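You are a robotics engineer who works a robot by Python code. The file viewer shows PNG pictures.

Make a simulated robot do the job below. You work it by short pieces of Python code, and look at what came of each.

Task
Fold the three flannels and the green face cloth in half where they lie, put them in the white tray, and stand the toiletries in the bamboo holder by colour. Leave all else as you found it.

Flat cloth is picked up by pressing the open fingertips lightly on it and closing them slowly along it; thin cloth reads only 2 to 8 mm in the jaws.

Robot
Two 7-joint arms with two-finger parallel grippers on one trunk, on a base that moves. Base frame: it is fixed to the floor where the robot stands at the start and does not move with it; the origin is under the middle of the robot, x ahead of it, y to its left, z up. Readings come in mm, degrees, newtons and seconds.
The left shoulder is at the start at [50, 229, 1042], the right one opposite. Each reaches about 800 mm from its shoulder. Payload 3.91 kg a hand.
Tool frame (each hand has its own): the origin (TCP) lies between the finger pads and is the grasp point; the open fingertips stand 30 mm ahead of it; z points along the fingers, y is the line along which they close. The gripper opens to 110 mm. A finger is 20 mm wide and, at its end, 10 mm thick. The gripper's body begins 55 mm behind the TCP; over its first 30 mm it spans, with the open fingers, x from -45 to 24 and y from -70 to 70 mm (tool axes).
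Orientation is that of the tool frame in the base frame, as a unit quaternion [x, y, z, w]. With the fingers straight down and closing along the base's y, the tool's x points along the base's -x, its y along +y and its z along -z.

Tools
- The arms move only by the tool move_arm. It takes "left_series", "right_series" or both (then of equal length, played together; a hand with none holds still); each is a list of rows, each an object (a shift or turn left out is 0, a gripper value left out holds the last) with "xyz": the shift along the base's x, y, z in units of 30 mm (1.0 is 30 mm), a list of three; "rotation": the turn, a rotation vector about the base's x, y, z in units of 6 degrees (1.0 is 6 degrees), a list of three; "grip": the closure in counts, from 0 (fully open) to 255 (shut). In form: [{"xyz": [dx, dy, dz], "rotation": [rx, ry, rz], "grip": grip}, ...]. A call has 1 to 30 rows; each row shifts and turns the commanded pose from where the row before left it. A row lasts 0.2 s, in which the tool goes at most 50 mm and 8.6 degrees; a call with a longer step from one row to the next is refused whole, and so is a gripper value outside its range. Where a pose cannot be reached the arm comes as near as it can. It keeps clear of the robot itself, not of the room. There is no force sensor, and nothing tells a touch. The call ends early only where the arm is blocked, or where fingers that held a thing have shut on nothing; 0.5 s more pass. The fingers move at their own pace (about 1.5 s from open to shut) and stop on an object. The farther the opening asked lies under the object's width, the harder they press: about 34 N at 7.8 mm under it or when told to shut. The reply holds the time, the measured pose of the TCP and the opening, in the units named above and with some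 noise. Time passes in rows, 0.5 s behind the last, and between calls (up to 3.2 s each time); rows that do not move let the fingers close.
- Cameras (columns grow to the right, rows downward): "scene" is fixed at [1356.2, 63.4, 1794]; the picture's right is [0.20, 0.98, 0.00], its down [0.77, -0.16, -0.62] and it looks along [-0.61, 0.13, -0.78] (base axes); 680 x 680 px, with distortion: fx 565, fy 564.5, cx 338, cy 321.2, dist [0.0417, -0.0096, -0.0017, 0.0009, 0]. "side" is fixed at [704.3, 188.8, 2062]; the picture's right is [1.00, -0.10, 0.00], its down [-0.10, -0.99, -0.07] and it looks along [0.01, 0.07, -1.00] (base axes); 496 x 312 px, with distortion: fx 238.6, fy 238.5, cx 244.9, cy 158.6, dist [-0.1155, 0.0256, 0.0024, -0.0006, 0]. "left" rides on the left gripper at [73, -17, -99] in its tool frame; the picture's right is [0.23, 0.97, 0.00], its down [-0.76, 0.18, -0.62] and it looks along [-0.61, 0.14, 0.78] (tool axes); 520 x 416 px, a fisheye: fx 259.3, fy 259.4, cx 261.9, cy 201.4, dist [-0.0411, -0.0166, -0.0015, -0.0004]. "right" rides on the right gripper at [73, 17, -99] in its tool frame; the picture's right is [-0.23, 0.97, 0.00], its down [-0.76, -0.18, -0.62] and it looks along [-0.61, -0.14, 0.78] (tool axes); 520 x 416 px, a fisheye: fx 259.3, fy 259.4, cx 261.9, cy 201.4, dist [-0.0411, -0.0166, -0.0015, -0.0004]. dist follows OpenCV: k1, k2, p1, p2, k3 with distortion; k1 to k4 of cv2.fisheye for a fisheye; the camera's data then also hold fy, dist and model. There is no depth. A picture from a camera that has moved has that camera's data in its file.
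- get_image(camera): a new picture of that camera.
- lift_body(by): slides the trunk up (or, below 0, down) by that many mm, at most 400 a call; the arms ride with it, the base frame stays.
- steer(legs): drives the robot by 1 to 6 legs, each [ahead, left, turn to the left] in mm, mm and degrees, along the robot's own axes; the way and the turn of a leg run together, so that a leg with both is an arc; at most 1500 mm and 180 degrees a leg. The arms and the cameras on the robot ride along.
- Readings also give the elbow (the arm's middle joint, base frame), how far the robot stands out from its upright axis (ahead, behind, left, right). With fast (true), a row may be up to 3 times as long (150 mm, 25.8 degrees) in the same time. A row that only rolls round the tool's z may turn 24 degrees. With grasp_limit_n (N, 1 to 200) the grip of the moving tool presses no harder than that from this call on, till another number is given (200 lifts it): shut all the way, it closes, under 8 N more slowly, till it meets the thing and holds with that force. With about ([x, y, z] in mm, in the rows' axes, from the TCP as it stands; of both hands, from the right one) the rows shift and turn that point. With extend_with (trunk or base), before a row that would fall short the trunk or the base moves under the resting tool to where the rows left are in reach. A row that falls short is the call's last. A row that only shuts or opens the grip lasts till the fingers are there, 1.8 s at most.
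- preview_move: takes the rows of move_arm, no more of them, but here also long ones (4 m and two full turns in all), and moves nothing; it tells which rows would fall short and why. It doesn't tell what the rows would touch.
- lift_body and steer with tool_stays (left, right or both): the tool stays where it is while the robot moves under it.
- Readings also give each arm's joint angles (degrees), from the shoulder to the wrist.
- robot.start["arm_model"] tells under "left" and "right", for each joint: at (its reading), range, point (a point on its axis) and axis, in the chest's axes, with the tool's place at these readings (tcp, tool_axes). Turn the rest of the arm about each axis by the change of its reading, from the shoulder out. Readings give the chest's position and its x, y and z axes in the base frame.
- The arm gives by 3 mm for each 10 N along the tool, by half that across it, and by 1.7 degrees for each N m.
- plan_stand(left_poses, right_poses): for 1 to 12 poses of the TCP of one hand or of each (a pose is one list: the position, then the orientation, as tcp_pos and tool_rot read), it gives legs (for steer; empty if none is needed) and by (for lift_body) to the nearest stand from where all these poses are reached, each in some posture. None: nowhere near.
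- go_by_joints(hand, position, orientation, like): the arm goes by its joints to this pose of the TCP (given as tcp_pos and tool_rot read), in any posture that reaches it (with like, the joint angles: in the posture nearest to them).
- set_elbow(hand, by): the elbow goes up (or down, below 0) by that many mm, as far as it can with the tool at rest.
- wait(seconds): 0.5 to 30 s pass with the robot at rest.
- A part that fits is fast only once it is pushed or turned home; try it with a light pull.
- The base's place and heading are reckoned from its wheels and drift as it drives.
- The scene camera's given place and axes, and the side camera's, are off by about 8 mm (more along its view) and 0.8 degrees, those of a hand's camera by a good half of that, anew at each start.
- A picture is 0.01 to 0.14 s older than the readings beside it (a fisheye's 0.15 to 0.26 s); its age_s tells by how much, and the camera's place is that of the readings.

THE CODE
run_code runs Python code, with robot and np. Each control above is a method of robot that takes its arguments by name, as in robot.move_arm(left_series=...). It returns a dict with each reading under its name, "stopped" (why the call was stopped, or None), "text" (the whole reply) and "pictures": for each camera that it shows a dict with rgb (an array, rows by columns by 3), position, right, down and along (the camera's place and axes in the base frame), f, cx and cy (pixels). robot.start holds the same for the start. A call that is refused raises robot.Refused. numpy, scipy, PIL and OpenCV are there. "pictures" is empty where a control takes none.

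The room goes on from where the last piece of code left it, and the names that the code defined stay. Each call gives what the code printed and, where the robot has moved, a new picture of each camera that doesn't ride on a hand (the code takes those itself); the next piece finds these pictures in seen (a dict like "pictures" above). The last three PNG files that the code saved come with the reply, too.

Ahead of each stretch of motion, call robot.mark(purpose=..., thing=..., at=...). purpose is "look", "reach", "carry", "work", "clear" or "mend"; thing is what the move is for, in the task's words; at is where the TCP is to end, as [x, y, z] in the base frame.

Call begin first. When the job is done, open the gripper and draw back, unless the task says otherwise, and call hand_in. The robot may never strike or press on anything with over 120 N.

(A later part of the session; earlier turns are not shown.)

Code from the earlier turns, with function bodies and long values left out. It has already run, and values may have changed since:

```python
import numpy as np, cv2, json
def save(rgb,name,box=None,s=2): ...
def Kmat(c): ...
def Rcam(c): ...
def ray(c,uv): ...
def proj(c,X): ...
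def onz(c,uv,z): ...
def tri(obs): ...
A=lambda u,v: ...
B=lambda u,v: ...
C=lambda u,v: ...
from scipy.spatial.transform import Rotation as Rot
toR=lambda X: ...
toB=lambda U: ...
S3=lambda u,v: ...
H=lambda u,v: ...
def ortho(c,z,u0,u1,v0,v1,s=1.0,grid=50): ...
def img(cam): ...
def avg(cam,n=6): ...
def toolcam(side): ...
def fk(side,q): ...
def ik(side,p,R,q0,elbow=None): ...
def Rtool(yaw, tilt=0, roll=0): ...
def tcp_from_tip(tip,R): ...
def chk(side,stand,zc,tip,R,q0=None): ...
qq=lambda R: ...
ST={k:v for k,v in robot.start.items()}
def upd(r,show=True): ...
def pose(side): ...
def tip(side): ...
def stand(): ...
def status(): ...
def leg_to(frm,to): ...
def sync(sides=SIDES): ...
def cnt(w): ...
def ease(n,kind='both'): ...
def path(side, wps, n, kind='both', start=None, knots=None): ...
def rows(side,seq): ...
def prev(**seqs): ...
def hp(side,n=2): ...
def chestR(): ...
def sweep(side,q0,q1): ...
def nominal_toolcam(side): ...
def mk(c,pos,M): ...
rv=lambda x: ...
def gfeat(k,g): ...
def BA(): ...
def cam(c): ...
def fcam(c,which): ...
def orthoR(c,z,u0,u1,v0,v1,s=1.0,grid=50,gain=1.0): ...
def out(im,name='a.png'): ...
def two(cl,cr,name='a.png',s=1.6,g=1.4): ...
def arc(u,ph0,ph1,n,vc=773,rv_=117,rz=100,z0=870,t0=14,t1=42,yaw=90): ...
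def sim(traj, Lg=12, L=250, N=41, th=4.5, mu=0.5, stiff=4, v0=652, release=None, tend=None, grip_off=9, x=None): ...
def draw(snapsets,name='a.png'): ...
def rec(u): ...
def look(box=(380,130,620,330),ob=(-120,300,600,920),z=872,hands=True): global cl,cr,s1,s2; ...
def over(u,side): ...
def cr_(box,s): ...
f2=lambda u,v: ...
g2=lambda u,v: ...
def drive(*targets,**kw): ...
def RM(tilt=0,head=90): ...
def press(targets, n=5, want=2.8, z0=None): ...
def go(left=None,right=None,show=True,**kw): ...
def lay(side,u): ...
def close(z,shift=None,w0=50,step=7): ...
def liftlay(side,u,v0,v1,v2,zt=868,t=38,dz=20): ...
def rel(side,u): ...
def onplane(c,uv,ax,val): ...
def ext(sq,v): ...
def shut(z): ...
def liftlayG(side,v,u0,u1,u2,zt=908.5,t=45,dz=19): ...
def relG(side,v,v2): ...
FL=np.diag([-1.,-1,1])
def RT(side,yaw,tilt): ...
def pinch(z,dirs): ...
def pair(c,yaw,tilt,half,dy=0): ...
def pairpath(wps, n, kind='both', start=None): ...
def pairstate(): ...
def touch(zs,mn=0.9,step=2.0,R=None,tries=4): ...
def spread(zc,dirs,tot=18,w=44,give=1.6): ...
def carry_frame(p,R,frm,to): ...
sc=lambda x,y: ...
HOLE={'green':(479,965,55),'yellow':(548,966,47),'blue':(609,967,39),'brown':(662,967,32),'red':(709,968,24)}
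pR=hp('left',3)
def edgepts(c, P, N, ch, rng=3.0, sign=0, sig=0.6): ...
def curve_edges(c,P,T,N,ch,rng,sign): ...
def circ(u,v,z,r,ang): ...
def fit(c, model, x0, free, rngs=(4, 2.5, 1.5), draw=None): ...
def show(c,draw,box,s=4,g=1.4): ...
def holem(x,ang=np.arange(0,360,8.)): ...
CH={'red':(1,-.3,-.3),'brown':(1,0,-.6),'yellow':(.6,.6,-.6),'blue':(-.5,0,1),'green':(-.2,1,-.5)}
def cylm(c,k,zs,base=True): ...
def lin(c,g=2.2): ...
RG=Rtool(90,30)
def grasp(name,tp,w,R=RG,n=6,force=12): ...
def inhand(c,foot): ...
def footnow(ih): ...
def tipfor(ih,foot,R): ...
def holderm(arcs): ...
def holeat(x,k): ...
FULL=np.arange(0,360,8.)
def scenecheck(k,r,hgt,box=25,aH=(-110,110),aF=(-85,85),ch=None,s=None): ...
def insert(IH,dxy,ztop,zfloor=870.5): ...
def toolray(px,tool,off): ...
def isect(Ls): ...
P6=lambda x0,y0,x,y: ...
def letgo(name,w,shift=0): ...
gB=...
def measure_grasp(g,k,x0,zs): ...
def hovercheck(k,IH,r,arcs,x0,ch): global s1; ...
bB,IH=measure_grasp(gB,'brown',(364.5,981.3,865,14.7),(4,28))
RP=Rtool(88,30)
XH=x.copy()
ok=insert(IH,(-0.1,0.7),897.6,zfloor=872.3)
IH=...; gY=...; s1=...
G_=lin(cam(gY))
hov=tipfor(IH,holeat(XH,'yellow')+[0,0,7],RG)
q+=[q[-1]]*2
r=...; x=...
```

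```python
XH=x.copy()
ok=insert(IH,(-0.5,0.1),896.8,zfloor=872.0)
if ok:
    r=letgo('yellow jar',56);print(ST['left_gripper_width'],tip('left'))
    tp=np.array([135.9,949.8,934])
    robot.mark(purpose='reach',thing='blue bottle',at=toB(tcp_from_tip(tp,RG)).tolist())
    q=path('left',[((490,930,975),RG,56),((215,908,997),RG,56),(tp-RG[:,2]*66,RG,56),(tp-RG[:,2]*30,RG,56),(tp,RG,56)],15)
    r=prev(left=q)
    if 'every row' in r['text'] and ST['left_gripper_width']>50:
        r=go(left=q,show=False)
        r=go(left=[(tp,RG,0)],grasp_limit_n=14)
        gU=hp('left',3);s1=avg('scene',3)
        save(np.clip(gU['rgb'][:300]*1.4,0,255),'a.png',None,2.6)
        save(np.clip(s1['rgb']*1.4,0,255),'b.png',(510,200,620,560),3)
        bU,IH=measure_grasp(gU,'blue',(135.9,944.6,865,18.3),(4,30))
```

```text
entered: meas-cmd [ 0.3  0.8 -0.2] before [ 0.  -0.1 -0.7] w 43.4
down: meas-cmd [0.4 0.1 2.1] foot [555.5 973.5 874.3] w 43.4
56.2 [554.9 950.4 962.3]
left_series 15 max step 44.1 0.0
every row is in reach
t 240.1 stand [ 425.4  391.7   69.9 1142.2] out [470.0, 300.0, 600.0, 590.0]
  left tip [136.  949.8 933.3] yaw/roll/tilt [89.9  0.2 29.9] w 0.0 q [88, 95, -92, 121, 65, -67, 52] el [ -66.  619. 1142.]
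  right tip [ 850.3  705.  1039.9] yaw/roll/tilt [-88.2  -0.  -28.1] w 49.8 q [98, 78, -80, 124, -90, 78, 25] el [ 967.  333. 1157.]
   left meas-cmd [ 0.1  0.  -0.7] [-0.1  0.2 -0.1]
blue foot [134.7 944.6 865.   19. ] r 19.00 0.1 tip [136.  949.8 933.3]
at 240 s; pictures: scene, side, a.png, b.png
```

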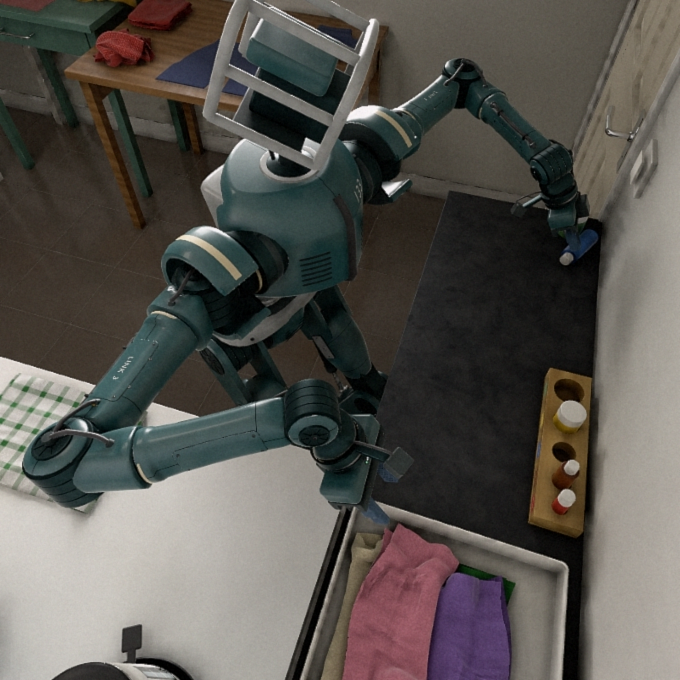

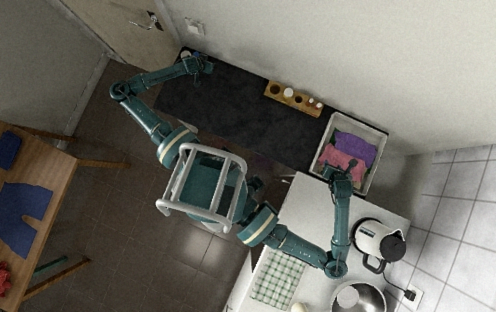

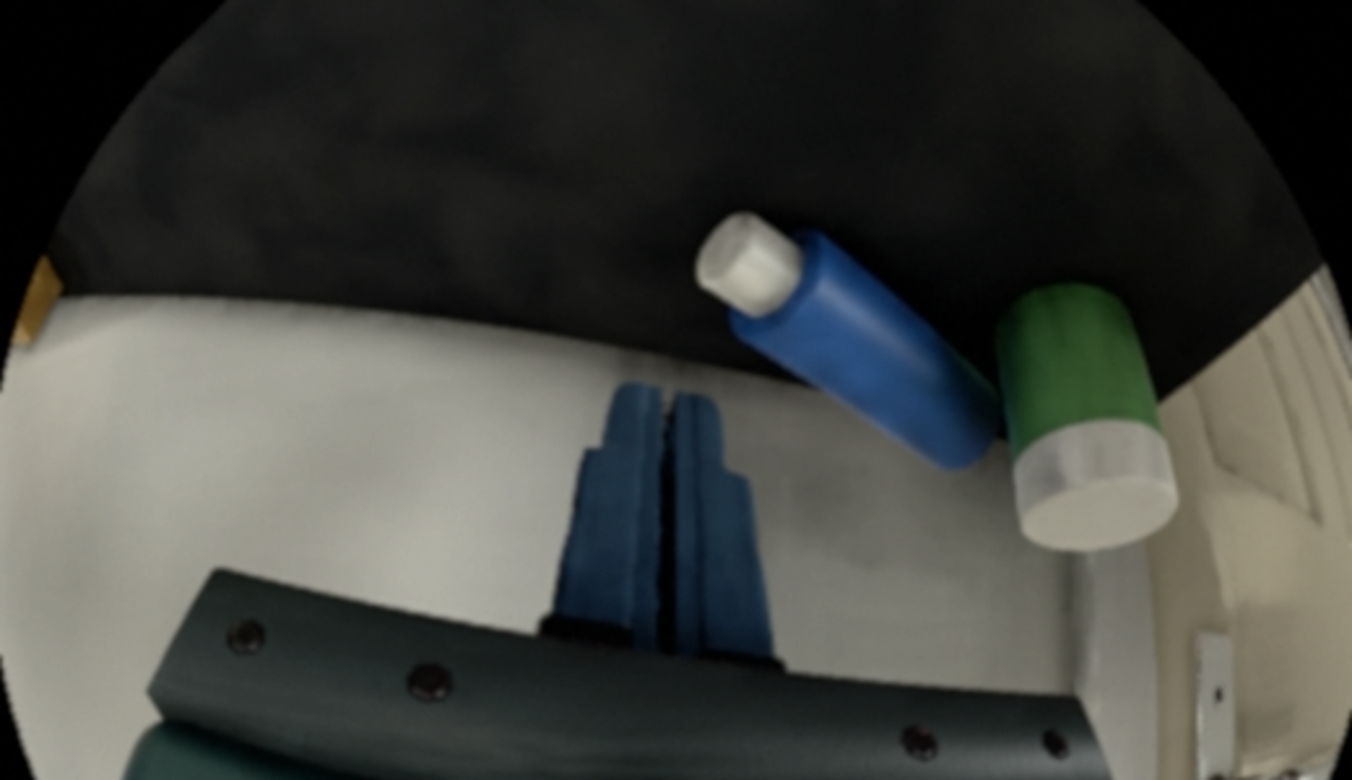

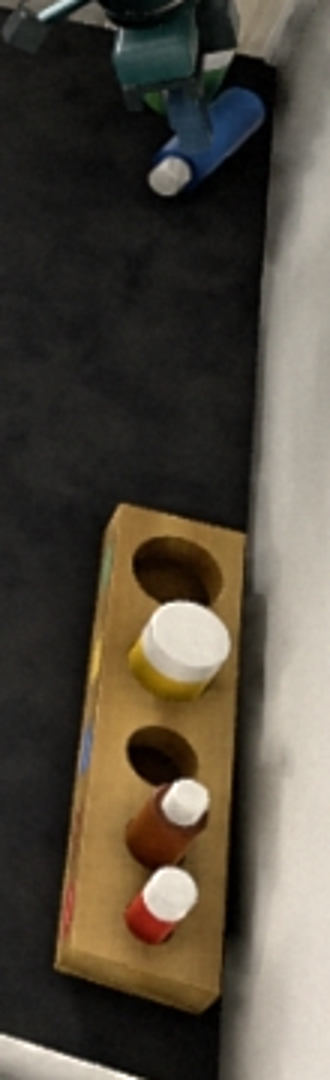

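```python
for p_,R_x,w_ in q[-7:]: print(np.round(p_,1),w_)
print(r['text'][:600])
s1=avg('scene',6);s2=avg('side',6);cN=hp('left',3)
print('same as right after closing?',np.abs(cN['rgbf']-gU['rgbf']).max(),ST['time_s'])
N_=cam(cN)
out(np.hstack([orthoR(N_,883.3,-50,200,880,1040,3.0,25,1.5),orthoR(fcam(s1,'SC'),883.3,-50,200,880,1040,3.0,25,1.5)]),'b.png')
# length of the blue bottle from the picture in which it stood
Pl=lin(cam(pR));dd=[]
az=np.degrees(np.arctan2(Pl['position'][1]-945,Pl['position'][0]-136))
for zt in (970,973,976,979):
    dd.append(proj(Pl,circ(136,945,zt,10.5,np.arange(0,360,15.))[0]))
for zt in (950,955): dd.append(proj(Pl,circ(136,945,zt,18.3,np.arange(0,360,15.))[0]))
out(show(cam(pR),dd,(385,120,455,195),10),'a.png')
```

```text
[259.2 908.7 996.2] 56
[222. 908. 997.] 56
[177.9 909.4 996.2] 56
[139.3 914.5 992.9] 56
[135.9 928.6 971.2] 56
[135.9 942.3 946.9] 56
[135.9 949.8 934. ] 56
time_s: 240.1
left_tcp_pos: [585.2, 741.6, 959.3]
left_tool_rot: [-0.482, 0.837, 0.13, 0.223]
left_gripper_width: 0.0
left_joint angles: [88.5, 94.7, -92.2, 120.8, 65.1, -66.9, 51.5]
left_elbow: [252.0, 569.0, 1142.0]
right_tcp_pos: [1082.2, 172.9, 1066.4]
right_tool_rot: [0.832, 0.498, 0.208, -0.125]
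right_gripper_width: 49.8
right_joint angles: [98.2, 78.3, -80.0, 123.5, -90.0, 78.3, 24.6]
right_elbow: [1004.0, -195.0, 1156.9]
left joints allow a turn about the tool's z of: [220.0, -120.0]
trunk travel left (down, up): [-362.0, 141.0]
robot x, y, heading: [564.2, 127.9, 40.1]
stands out: [47
same as right after closing? 8.0 240.1
at 240 s; pictures: b.png, a.png
```

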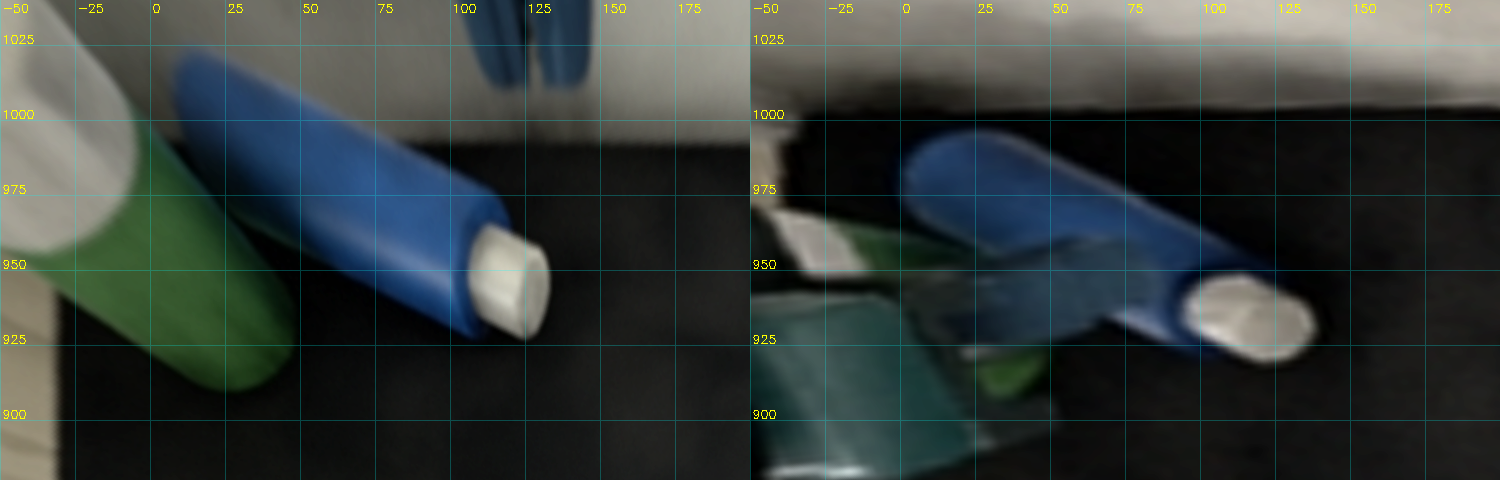

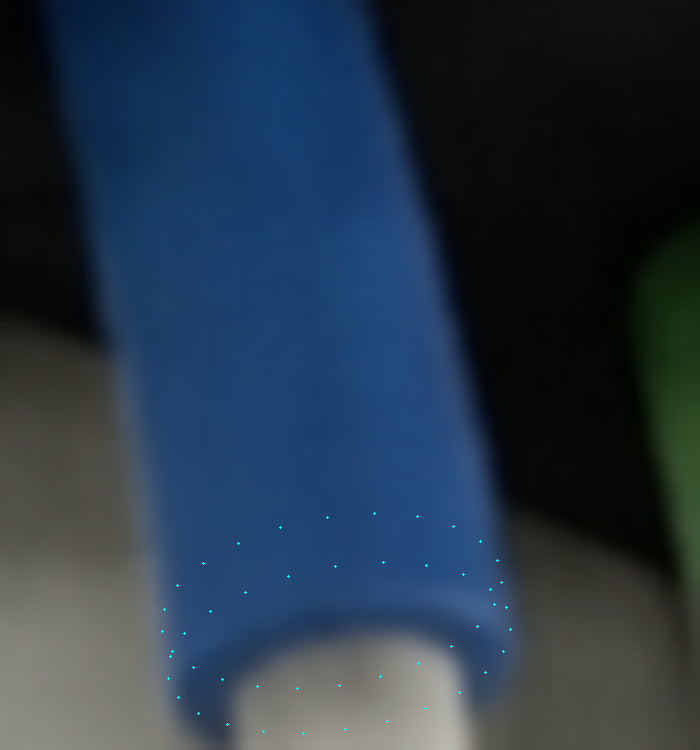

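```python
dd=[]
for zt in (976,980): dd.append(proj(Pl,circ(136,945,zt,10.8,np.arange(0,360,15.))[0]))
for zt in (960,): dd.append(proj(Pl,circ(136,945,zt,18.3,np.arange(0,360,15.))[0]))
im1=show(cam(pR),dd,(385,165,455,220),10)
S0=fcam(robot.start['pictures']['scene'],'SC');dd=[]
S0l=lin(S0,1.6)
az=np.degrees(np.arctan2(S0['position'][1]-931,S0['position'][0]-129))
b0,e=fit(S0l,cylm(S0l,'blue',(15,80),base=False),(129,931,864,18.3),(1,3));print(b0)
for zt in (972,978): dd.append(proj(S0,circ(129,b0[1],zt,10.8,np.arange(0,360,20.))[0]))
im2=show(S0,dd,(555,220,595,260),14)[:550]
out(np.hstack([im1,im2]),'a.png')
def lyingm(c,smax=88,chb=(-.5,0,1),parts='sfc'):
    cp=np.array(c['position'],float)
    def m(x):
        fu,fv,fz,hd,r,L,rc=x[:7];el=x[7] if len(x)>7 else 0
        a=np.array([np.cos(np.radians(hd))*np.cos(np.radians(el)),np.sin(np.radians(hd))*np.cos(np.radians(el)),np.sin(np.radians(el))]);F=np.array([fu,fv,fz])
        w=cp-F;w-=a*(w@a);D=np.linalg.norm(w);w/=D;n=np.cross(a,w);h=np.arccos(r/D);out_=[]
        for sg,rg in zip((-1,1),smax if np.ndim(smax) else [(6,smax)]*2):
            N=w*np.cos(h)+sg*n*np.sin(h);s=np.linspace(*rg,16)[:,None]
            out_.append((F+r*N+s*a,np.tile(a,(16,1)),np.tile(N,(16,1)),chb,-1))
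        def ring(s,rr,ang,ch):
            t=np.radians(ang)[:,None];N=w*np.cos(t)+n*np.sin(t);return (F+s*a+rr*N,-w*np.sin(t)+n*np.cos(t),N,ch,-1)
        if 'f' in parts: out_.append(ring(0,r,np.linspace(-60,60,14),chb))
        if 'c' in parts: out_.append(ring(L,rc,np.linspace(110,250,14),(1,1,0)))
        return out_
    return m
dd=[]
x0=np.array([36,1000,883.3,-33,18.3,113,10.8])
Nl=lin(N_,1.8)
dd0=[proj(N_,np.vstack([m[0] for m in lyingm(N_)(x0)]))]
xl,e=fit(Nl,lyingm(Nl),x0,(0,1,3),rngs=(10,6,4,2.5),draw=dd);xl,e=fit(Nl,lyingm(Nl),xl,(0,1,3,5),rngs=(4,2.5,2),draw=dd);print(xl,e)
out(show(N_,dd[-1:],(250,65,460,220),7),'b.png')
```

```text
[129.  931.3 864.   18.7]
[ 30.2 990.9 883.3 -27.2  18.3 109.4  10.8] 0.21110449918779817
at 240 s; pictures: a.png, b.png
```

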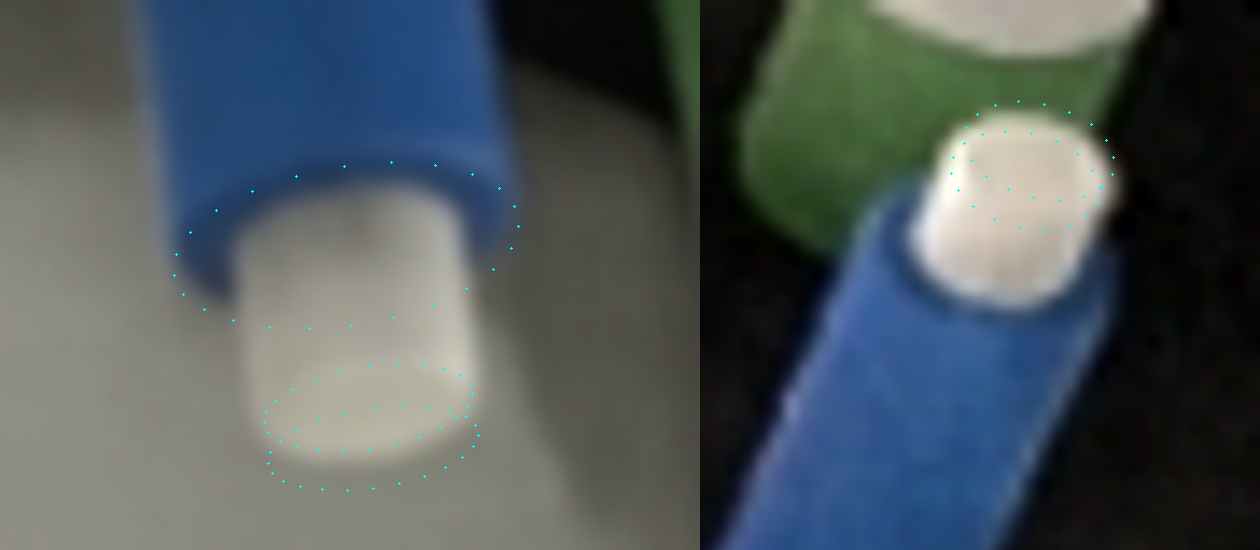

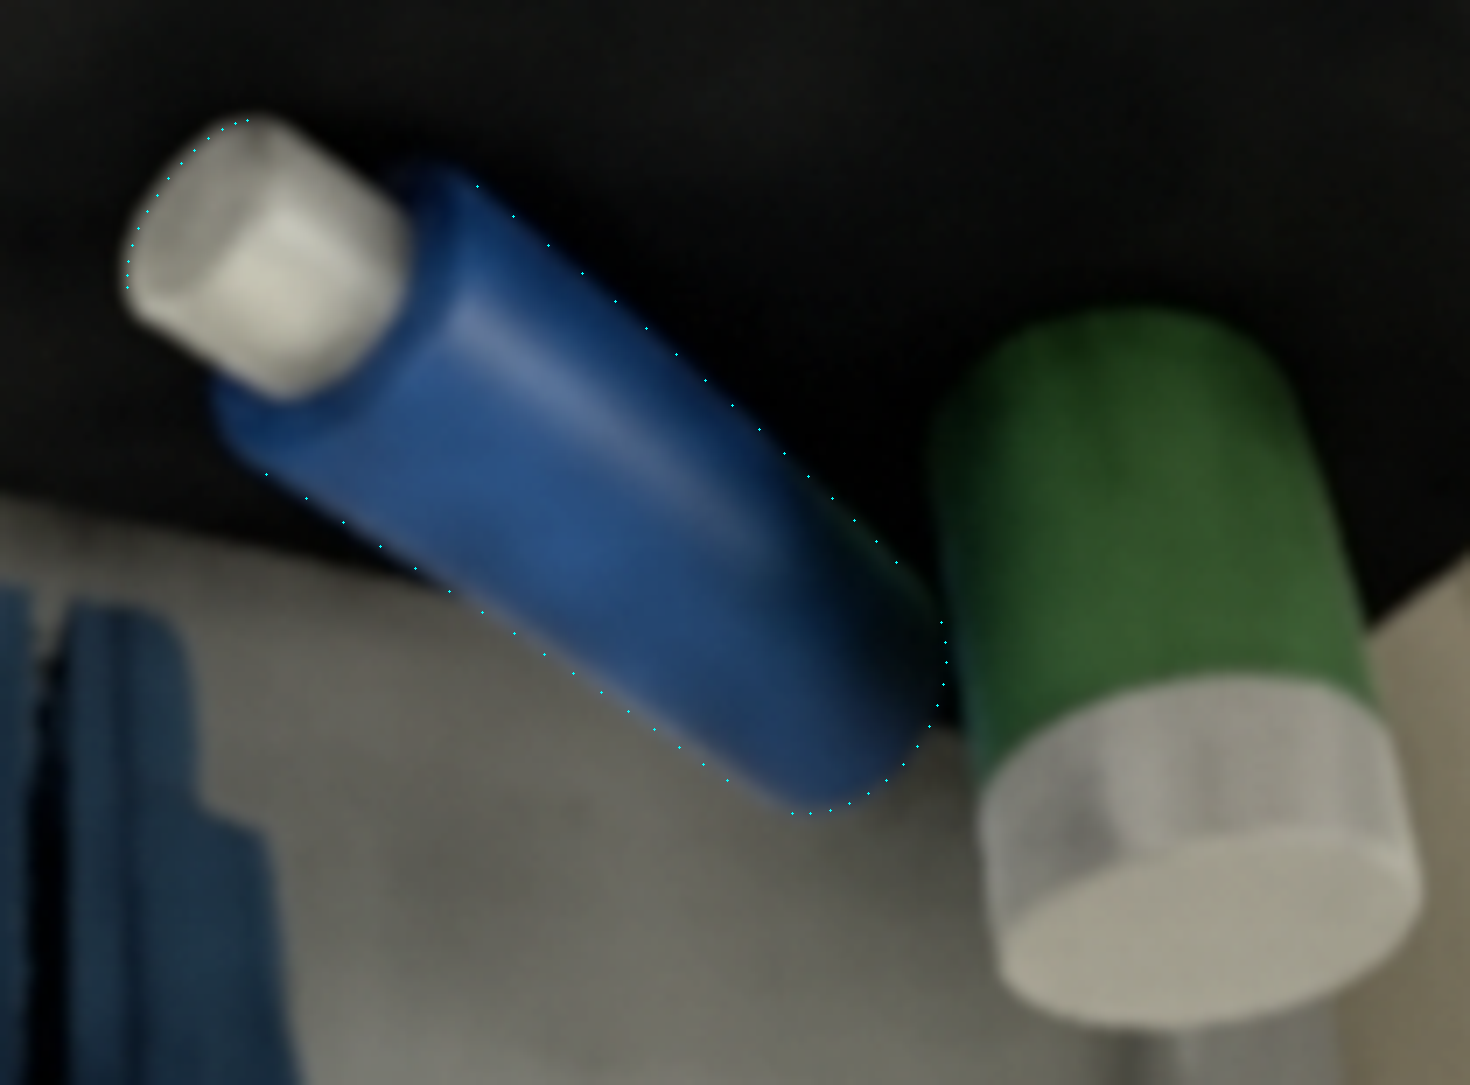

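```python
def handpts(t,R):
    P=[(x_,y_,z_) for x_ in(-45,24) for y_ in(-70,70) for z_ in(-55,-85)]+[(73+a,-17+b,-99+c) for a in(-22,22) for b in(-22,22) for c in(-22,22)]+[(x_,y_,30) for x_ in(-10,10) for y_ in(-38,38)]+[(45*np.cos(a),45*np.sin(a),-170) for a in np.arange(0,6.2,.8)]
    return tcp_from_tip(t,R)+np.array(P,float)@R.T
def clear(q):
    A=np.array([handpts(np.array(k[0]),k[1]) for k in q]);g=np.where(A[...,2]<945,np.hypot(A[...,0]-7,A[...,1]-951)-26,999)
    print('max v %.0f min z %.0f green gap %.0f'%(A[...,1].max(),A[...,2].min(),g.min()))
def qtrack(q,q0=None):
    q0=np.array(ST['left_joint angles']) if q0 is None else q0
    for i,k in enumerate(q):
        r=chk('left',stand()[:3],stand()[3],np.array(k[0]),k[1],q0);q0=r[0]
        if i%3==2 or i==len(q)-1: print(i,np.round(k[0]),q0.round(0),round(r[1],1),round(r[2]))
    return q0
hd=xl[3];aB=np.array([np.cos(np.radians(hd)),np.sin(np.radians(hd)),0]);FB=xl[:3].copy()
RK=Rtool(hd+180,50)@FL
tpB=FB+aB*65+[0,0,-4.5];print(tpB)
rel=Rot.from_matrix(RG.T@RK).as_rotvec();print('rel in tool',np.degrees(rel),np.degrees(np.linalg.norm(rel)))
pre=tpB-RK[:,2]*50+[0,0,45]
mid=lambda f:RG@Rot.from_rotvec(rel*f).as_matrix()
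q=path('left',[((150,915,985),mid(.1),54),((165,900,1000),mid(.5),54),((150,920,985),mid(.9),54),(pre,RK,54)],23)
clear(q);qe=qtrack(q);r=prev(left=q)
q2=path('left',[(tpB,RK,54)],5,start=(pre,RK));clear(q2);qtrack(q2,qe)
```

```text
[ 88.  961.2 878.8]
rel in tool [-21.5  48.6 121.9] 132.96240994529973
max v 983 min z 940 green gap 69
2 [150. 915. 985.] [ 15. 108. -16. 126.  81. -66.  45.] 0.0 18
5 [158. 906. 994.] [ -2. 113.   1. 124.  87. -72.  31.] 0.0 20
8 [164. 901. 999.] [-14. 118.  12. 122.  90. -77.  18.] 0.0 22
11 [ 165.  900. 1000.] [-23. 122.  19. 121.  90. -83.   5.] 0.0 23
14 [163. 904. 998.] [-30. 126.  23. 120.  87. -87.  -8.] 0.0 21
17 [156. 912. 991.] [-36. 130.  25. 119.  82. -90. -21.] 0.0 17
20 [140. 929. 974.] [-41. 131.  24. 118.  74. -91. -34.] 0.0 16
22 [122. 944. 956.] [-44. 130.  21. 116.  68. -88. -39.] 0.0 17
left_series 23 max step 26.0 6.3
every row is in reach
max v 1001 min z 871 green gap 35
2 [100. 955. 907.] [-51. 130.  18. 112.  63. -82. -36.] 0.0 15
4 [ 88. 961. 879.] [-56. 131.  16. 109.  61. -78. -34.] 0.0 10
at 240 s; pictures: scene, side
```

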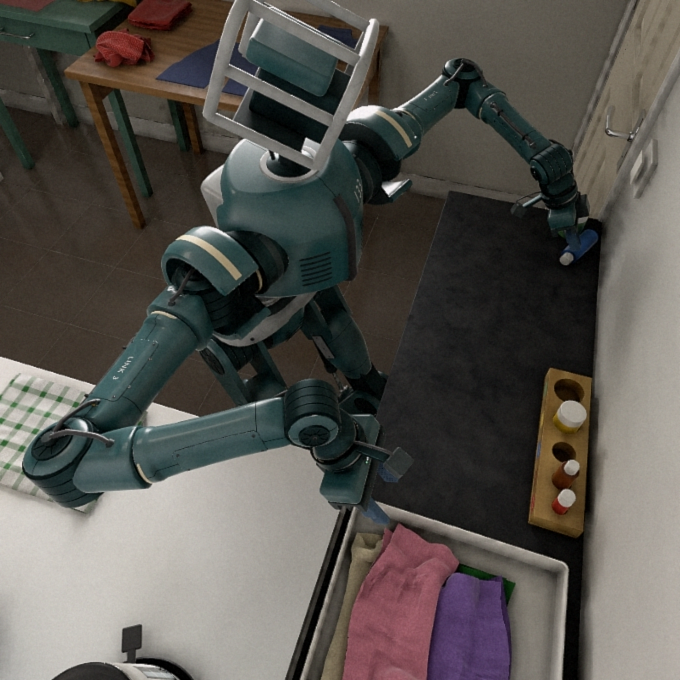

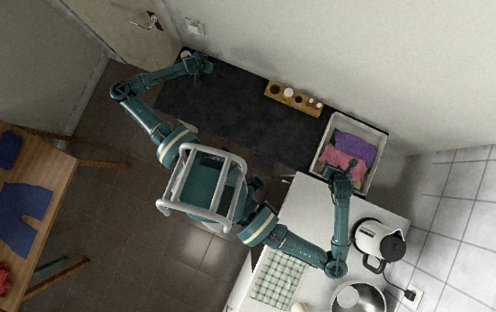

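```python
RU=Rtool(90,40)
IHb=(RK.T@(FB-tcp_from_tip(tpB,RK)),RK.T@aB)
print('axis after turning',RU@IHb[1]*1000)
hovB=tipfor(IHb,holeat(XH,'blue')+[0,0,10],RU);print(hovB)
rel2=Rot.from_matrix(RK.T@RU).as_rotvec();print(np.degrees(rel2),np.degrees(np.linalg.norm(rel2)))
m2=lambda f:RK@Rot.from_rotvec(rel2*f).as_matrix()
qc=path('left',[(tpB+[10,-8,45],m2(0),None),((190,915,985),m2(.3),None),((330,905,1020),m2(.75),None),((470,935,1035),RU,None),(hovB+[-12,-2,58],RU,None),(hovB,RU,None)],26,start=(tpB,RK))
clear(qc)
for k in qc[::2]:
    f_=tcp_from_tip(k[0],k[1])+k[1]@IHb[0];print(np.round(k[0]),'foot',f_.round(0),'axis',(k[1]@IHb[1]*100).round(0))
allq=q[3::4]+[q[-1]]+[q2[-1]]+qc[1::2]+[(hovB-[0,0,34],RU,None)]
r=prev(left=allq)
```

```text
axis after turning [   0.   -0. 1000.]
[615.8 977.8 971.8]
[  10.9  -54.2 -125.1] 136.77247018309484
max v 998 min z 890 green gap 40
[ 91. 958. 898.] foot [ 33. 988. 902.] axis [ 89. -46.   0.]
[111. 945. 942.] foot [ 51. 970. 943.] axis [ 92. -38.   5.]
[144. 929. 966.] foot [ 81. 943. 959.] axis [ 95. -24.  18.]
[181. 917. 982.] foot [118. 922. 965.] axis [ 94. -10.  32.]
[214. 912. 993.] foot [154. 909. 966.] axis [88.  1. 47.]
[ 244.  909. 1003.] foot [191. 900. 965.] axis [78. 10. 62.]
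[ 276.  906. 1010.] foot [232. 894. 964.] axis [64. 14. 75.]
[ 312.  905. 1017.] foot [280. 891. 963.] axis [48. 16. 86.]
[ 359.  908. 1025.] foot [338. 895. 964.] axis [30. 13. 94.]
[ 421.  922. 1033.] foot [412. 913. 969.] axis [12.  7. 99.]
[ 493.  941. 1035.] foot [493. 937. 970.] axis [  0.  -0. 100.]
[ 586.  971. 1032.] foot [586. 966. 967.] axis [  0.  -0. 100.]
[614. 978. 994.] foot [614. 973. 929.] axis [  0.  -0. 100.]
left_series 21 max step 90.9 25.1
every row is in reach
at 240 s; pictures: scene, side
```

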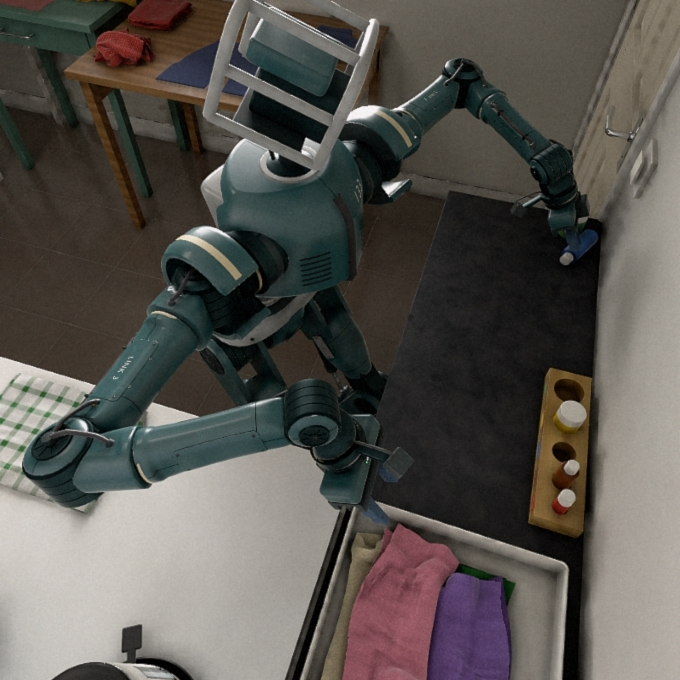

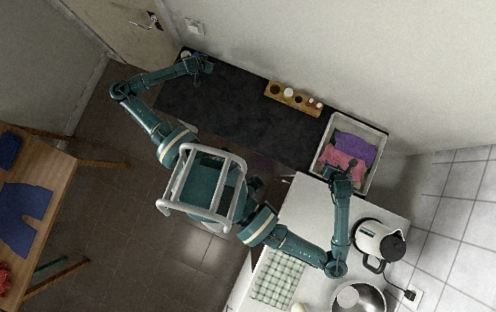

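```python
robot.mark(purpose='mend',thing='blue bottle',at=toB(tcp_from_tip(tpB,RK)).tolist())
r=go(left=q+[q[-1]]*2)
pK=hp('left',3);s1=avg('scene',4)
K_=cam(pK);Kl=lin(K_,1.8);dd=[proj(K_,np.vstack([m[0] for m in lyingm(K_)(xl)]))]
out(show(K_,dd,(60,0,460,290),3,1.6),'a.png')
save(np.clip(s1['rgb']*1.4,0,255),'b.png',(480,130,640,330),4.5)
```

```text
t 245.2 stand [ 425.5  391.5   69.9 1141.4] out [470.0, 300.0, 580.0, 590.0]
  left tip [122.3 943.9 955.9] yaw/roll/tilt [-27.3  -0.2 -49.9] w 53.4 q [104, 68, -115, 116, 51, -110, -52] el [   9.  737. 1166.]
  right tip [ 850.3  704.9 1039.9] yaw/roll/tilt [-88.2  -0.  -28.1] w 49.8 q [98, 78, -80, 123, -90, 78, 25] el [ 967.  333. 1156.]
   left meas-cmd [ 0.2  0.2 -0. ] [-0.2  0.  -0.1]
at 245 s; pictures: scene, side, a.png, b.png
```

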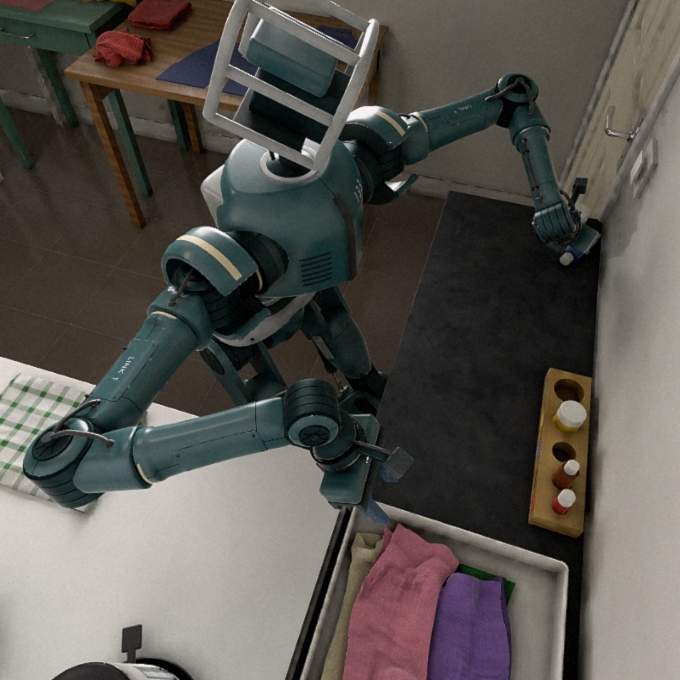

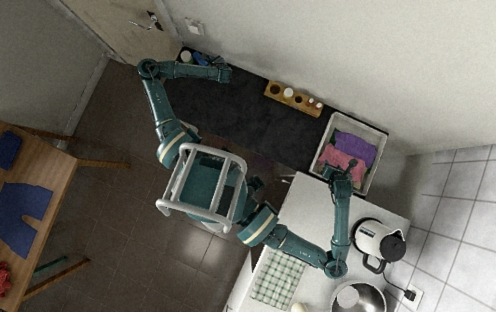

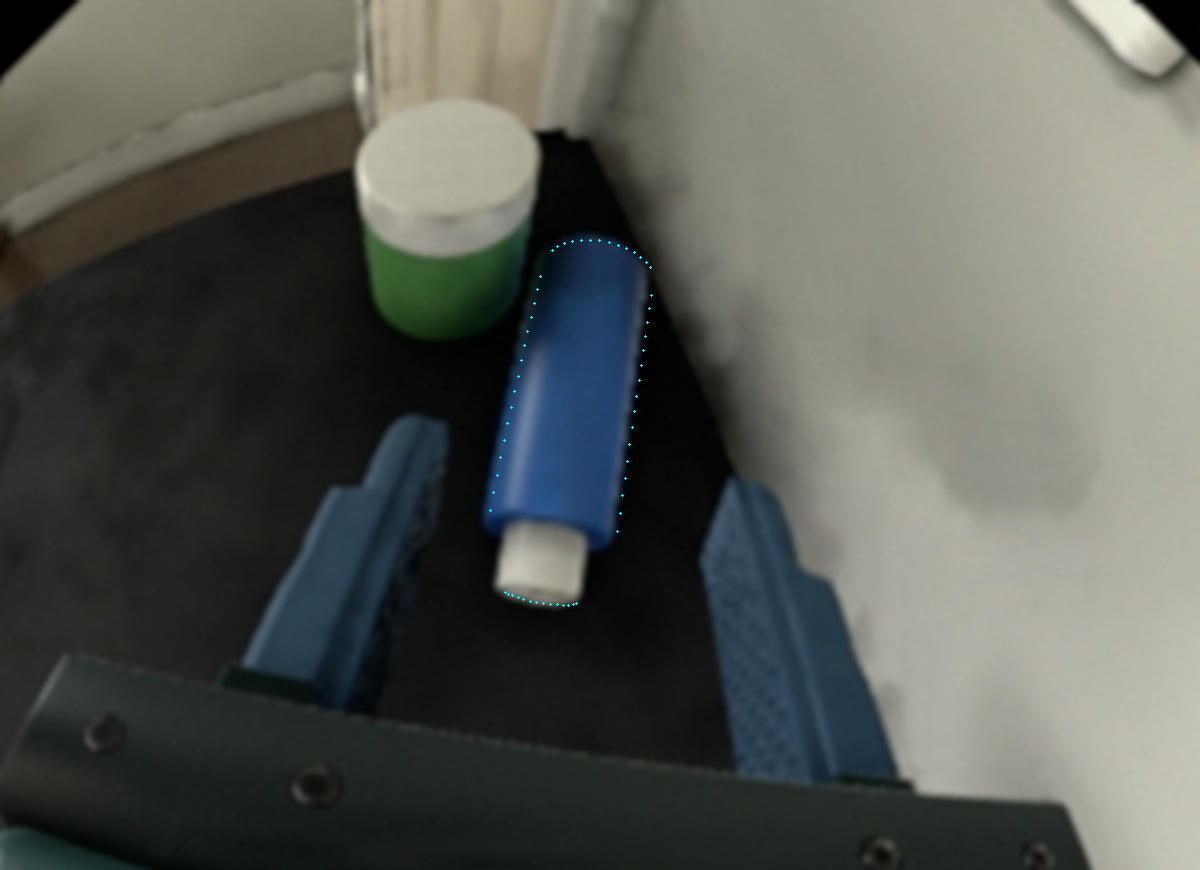

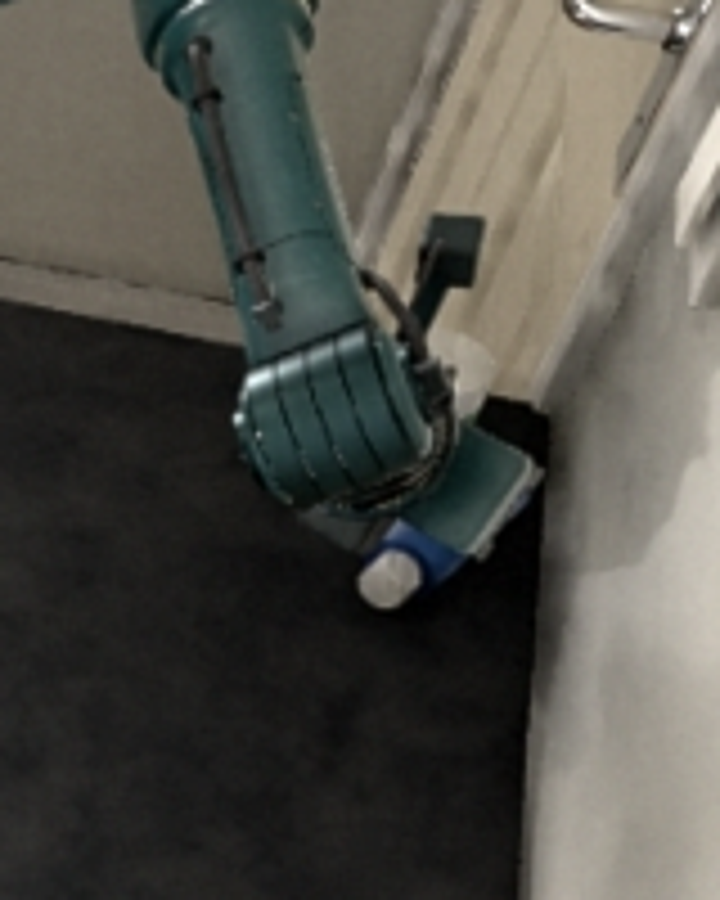

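```python
xl2,e=fit(Kl,lyingm(Kl),xl,(0,1,3,5),rngs=(4,2.5,2));print(xl2,e)
bG,e=fit(lin(K_),cylm(lin(K_),'green',(4,30)),(7,951,865,26),(0,1,3),rngs=(5,3,2));print('green',bG,e)
hd=xl2[3];aB=np.array([np.cos(np.radians(hd)),np.sin(np.radians(hd)),0]);FB=xl2[:3].copy()
RK=Rtool(hd+180,50)@FL
tpB=FB+aB*66+[0,0,-4.5];print(tpB)
q2=path('left',[(tpB+aB*12+[0,0,32],RK,None),(tpB,RK,None)],7);clear(q2)
r=prev(left=q2)
if 'every row' in r['text'] and np.linalg.norm(xl2[:2]-xl[:2])<5:
    r=go(left=q2+[q2[-1]])
    r=go(left=[(tpB,RK,0)],grasp_limit_n=16)
    gU=hp('left',3);s1=avg('scene',3)
    U_=cam(gU);Ul=lin(U_,1.8);dd=[]
    xg,e=fit(Ul,lyingm(Ul,smax=[(5,50),(5,50)],parts='sf'),xl2,(0,1,3),rngs=(5,3,2),draw=dd);print(xg,e)
    out(show(U_,dd,(60,0,460,290),3,1.6),'a.png')
```

```text
[ 28.3 989.  883.3 -26.4  18.3 110.1  10.8] 0.1912795459910529
green [  6.4 945.4 865.   25.7] 0.08747245065320347
[ 87.4 959.6 878.8]
max v 1000 min z 871 green gap 36
left_series 7 max step 16.5 0.3
every row is in reach
t 247.0 stand [ 425.8  391.8   69.9 1143.6] out [470.0, 300.0, 580.0, 590.0]
  left tip [ 87.2 959.9 878.4] yaw/roll/tilt [-26.6  -0.1 -50.1] w 53.4 q [95, 68, -120, 109, 44, -98, -49] el [   9.  737. 1146.]
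  right tip [ 850.3  705.  1039.7] yaw/roll/tilt [-88.2  -0.  -28.1] w 49.8 q [98, 78, -80, 124, -90, 78, 25] el [ 967.  333. 1158.]
   left meas-cmd [-0.2  0.3 -0.4] [-0.1  0.1 -0.2]
t 248.5 stand [ 425.7  391.7   69.9 1143.5] out [470.0, 300.0, 580.0, 590.0]
  left tip [ 87.2 959.7 878.7] yaw/roll/tilt [-26.6  -0.2 -50. ] w 35.4 q [95, 68, -120, 109, 44, -98, -49] el [   9.  737. 1146.]
  right tip [ 850.3  705.  1039.9] yaw/roll/tilt [-88.2  -0.  -28.1] w 49.8 q [98, 78, -80, 124, -90, 78, 25] el [ 967.  333. 1158.]
   left meas-cmd [-0.2  0.1 -0.1] [-0.2  0.1 -0.2]
[ 28.6 988.  883.3 -25.2  18.3 110.1  10.8] 0.6241909975755283
at 249 s; pictures: scene, side, a.png
```

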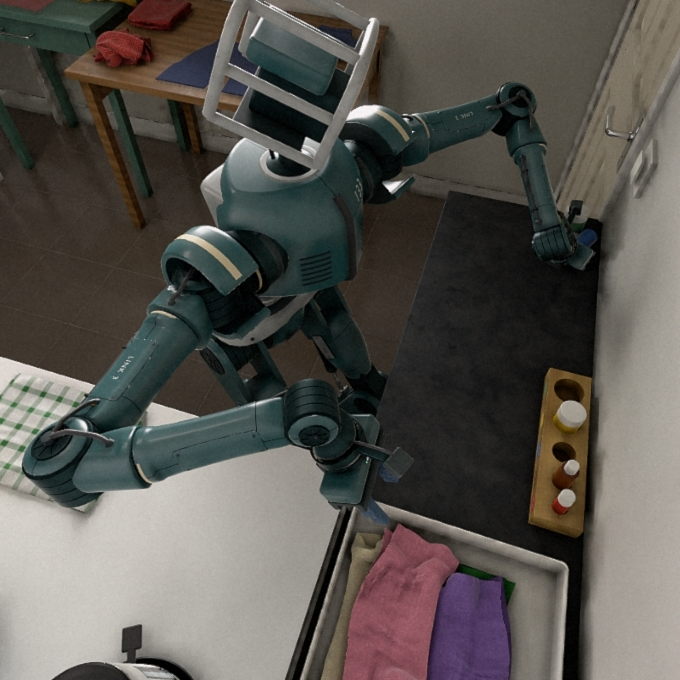

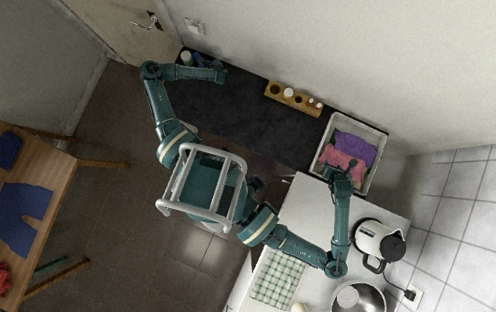

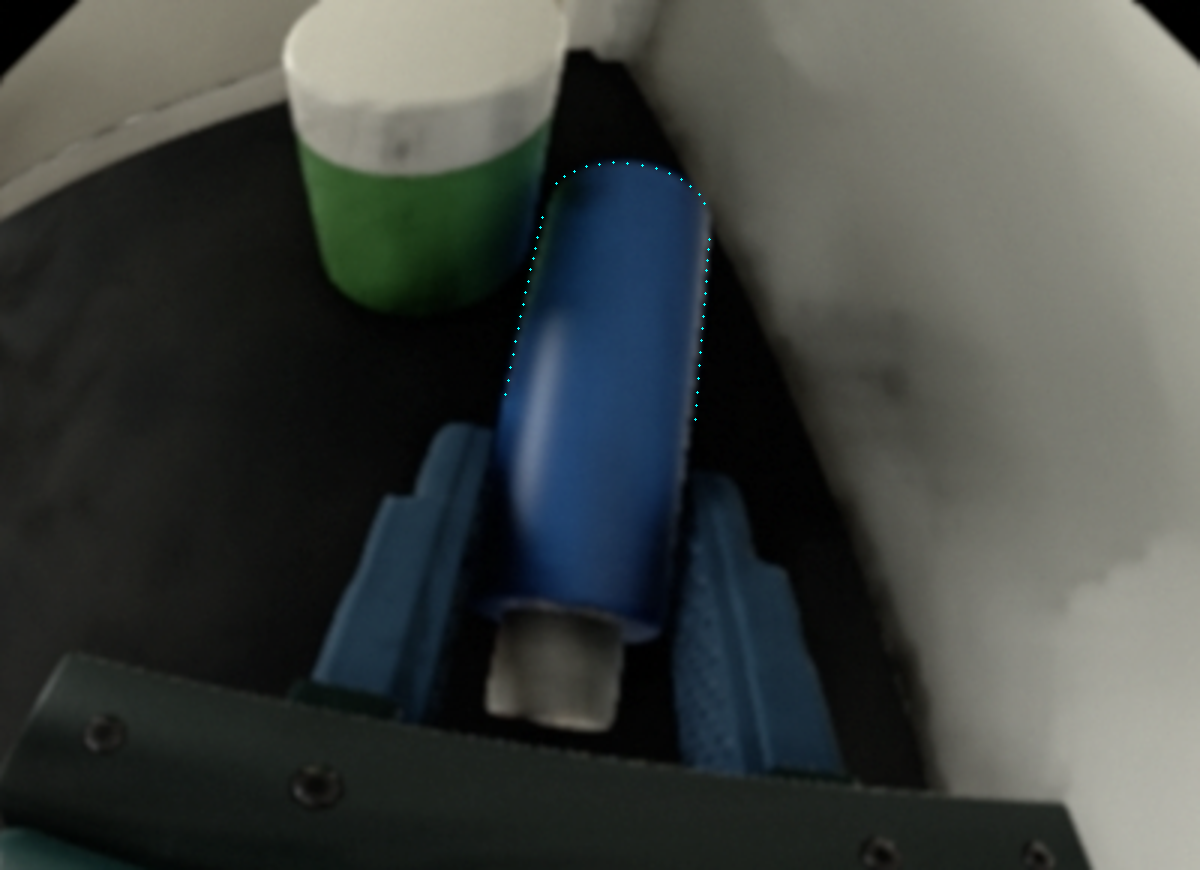

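```python
p_,R_x=gU['tool'];ax=np.cross(R_x[:,1],[0,0,1.]);ax*=np.sign(ax@aB)/np.linalg.norm(ax)
Fg=tip('left')-ax*66;Fg[2]=883.0;print(Fg,np.degrees(np.arctan2(ax[1],ax[0])))
IH=(R_x.T@(Fg-p_),R_x.T@ax)
print('axis upright',RU@IH[1]*1000)
hovB=tipfor(IH,holeat(XH,'blue')+[0.3,0,12],RU);print(hovB)
rel2=Rot.from_matrix(RK.T@RU).as_rotvec();m2=lambda f:RK@Rot.from_rotvec(rel2*f).as_matrix()
qc=path('left',[(tpB+[16,-4,40],m2(0),None),((140,945,960),m2(.06),None),((215,925,992),m2(.33),None),((340,915,1020),m2(.75),None),((470,945,1035),RU,None),(hovB+[-25,-2,58],RU,None),(hovB+[-1,0,32],RU,None),(hovB,RU,None)],28)
clear(qc)
for k in qc[1::2]:
    f_=tcp_from_tip(k[0],k[1])+k[1]@IH[0];print(np.round(k[0]),'foot',f_.round(0),end='; ')
print()
print([np.round(tcp_from_tip(k[0],k[1])+k[1]@IH[0]) for k in qc[-6:]])
r=prev(left=qc+[qc[-1]]*2)
```

```text
[ 28.2 989.2 883. ] -26.550927909179475
axis upright [   0.    -0.1 1000. ]
[616.1 977.6 974.8]
max v 999 min z 887 green gap 41
[103. 956. 919.] foot [ 44. 985. 923.]; [150. 942. 966.] foot [ 88. 963. 964.]; [179. 933. 980.] foot [115. 945. 970.]; [204. 927. 989.] foot [141. 930. 969.]; [231. 923. 997.] foot [172. 919. 968.]; [ 258.  919. 1004.] foot [205. 910. 966.]; [ 286.  917. 1010.] foot [241. 904. 963.]; [ 318.  915. 1016.] foot [283. 901. 962.]; [ 356.  916. 1023.] foot [332. 903. 963.]; [ 405.  927. 1031.] foot [393. 917. 966.]; [ 464.  943. 1035.] foot [463. 939. 969.]; [ 540.  964. 1034.] foot [540. 960. 968.]; [ 611.  977. 1017.] foot [611. 973. 951.]; [616. 978. 975.] foot [616. 973. 909.]; 
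[array([498., 948., 969.]), array([540., 960., 968.]), array([579., 969., 967.]), array([611., 973., 951.]), array([616., 973., 926.]), array([616., 973., 909.])]
left_series 30 max step 43.0 6.8
every row is in reach
at 249 s; pictures: scene, side
```

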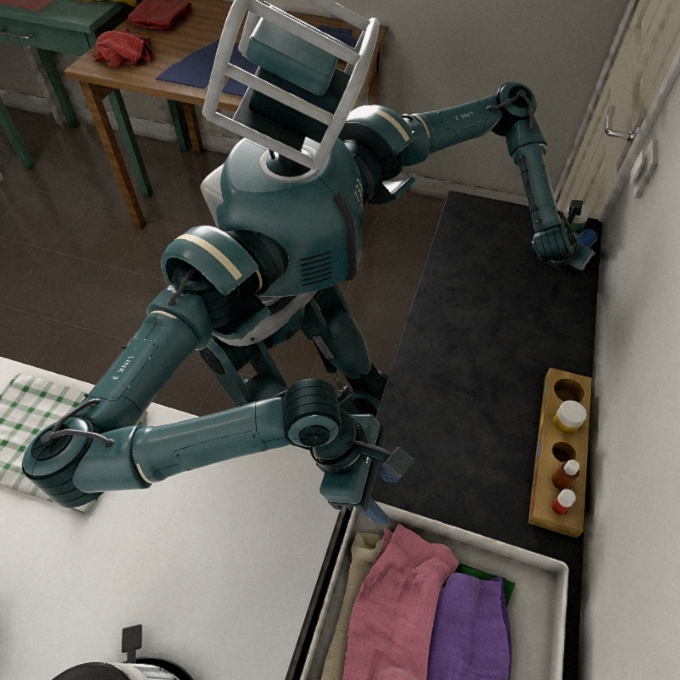

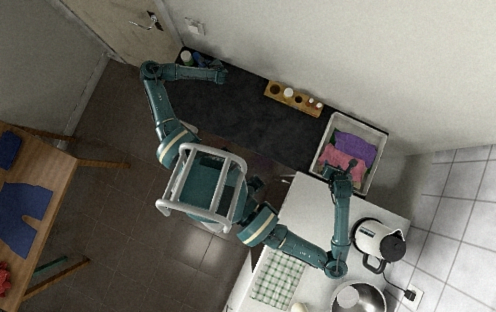

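```python
robot.mark(purpose='carry',thing='blue bottle',at=toB(tcp_from_tip(hovB-[0,0,36],RU)).tolist())
r=go(left=qc+[qc[-1]]*2)
hU=hp('left',3);s1=avg('scene',6);C_=lin(cam(hU));dd=[]
arcs={'blue':np.arange(195,350,6.),'green':FULL,'yellow':np.arange(250,330,6.)}
x,e=fit(C_,holderm({'blue':arcs['blue'],'green':FULL}),XH,(0,1),rngs=(5,3))
x,e=fit(C_,holderm({'blue':arcs['blue'],'green':FULL}),x,(0,1,2),rngs=(3,2.5,2),draw=dd)
ft=footnow(IH)[0];h=holeat(x,'blue');print('holder',x,round(e,2),'hole',h,'foot',ft,'foot-hole',ft-h)
CH['blue']=(-.6,0,1)
dd.append(proj(C_,np.vstack([m[0] for m in cylm(C_,'blue',(4,60))((*ft,18.0))])))
out(show(cam(hU),dd,(110,10,510,280),4),'a.png')
lat,dr=scenecheck('blue',18,ft[2]-h[2],box=30,ch=(-.6,0,1));print('dv by scene %.2f'%((lat-dr[0]*(ft-h)[0])/dr[1]))
```

```text
t 254.7 stand [ 425.6  391.6   69.9 1141.3] out [630.0, 300.0, 310.0, 590.0]
  left tip [615.8 977.5 974.3] yaw/roll/tilt [89.8 -0.  39.9] w 35.2 q [92, 7, -93, 77, 53, -88, 91] el [ 316.  815. 1154.]
  right tip [ 850.3  705.  1040.1] yaw/roll/tilt [-88.2  -0.  -28.1] w 49.8 q [98, 78, -80, 123, -90, 79, 25] el [ 967.  333. 1156.]
   left meas-cmd [-0.2 -0.1 -0.5] [-0.1 -0.  -0.2]
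holder [  6.3   6.8 899.1  -0.8] 0.1 hole [614.9 973.4 899.1] foot [615.9 973.1 908.3] foot-hole [ 1.  -0.3  9.2]
scene: foot-hole [1.8 1.8] lateral 2.30 along 0.91 lat dir [40. 92.]
dv by scene 2.09
at 255 s; pictures: scene, side, a.png, b.png
```

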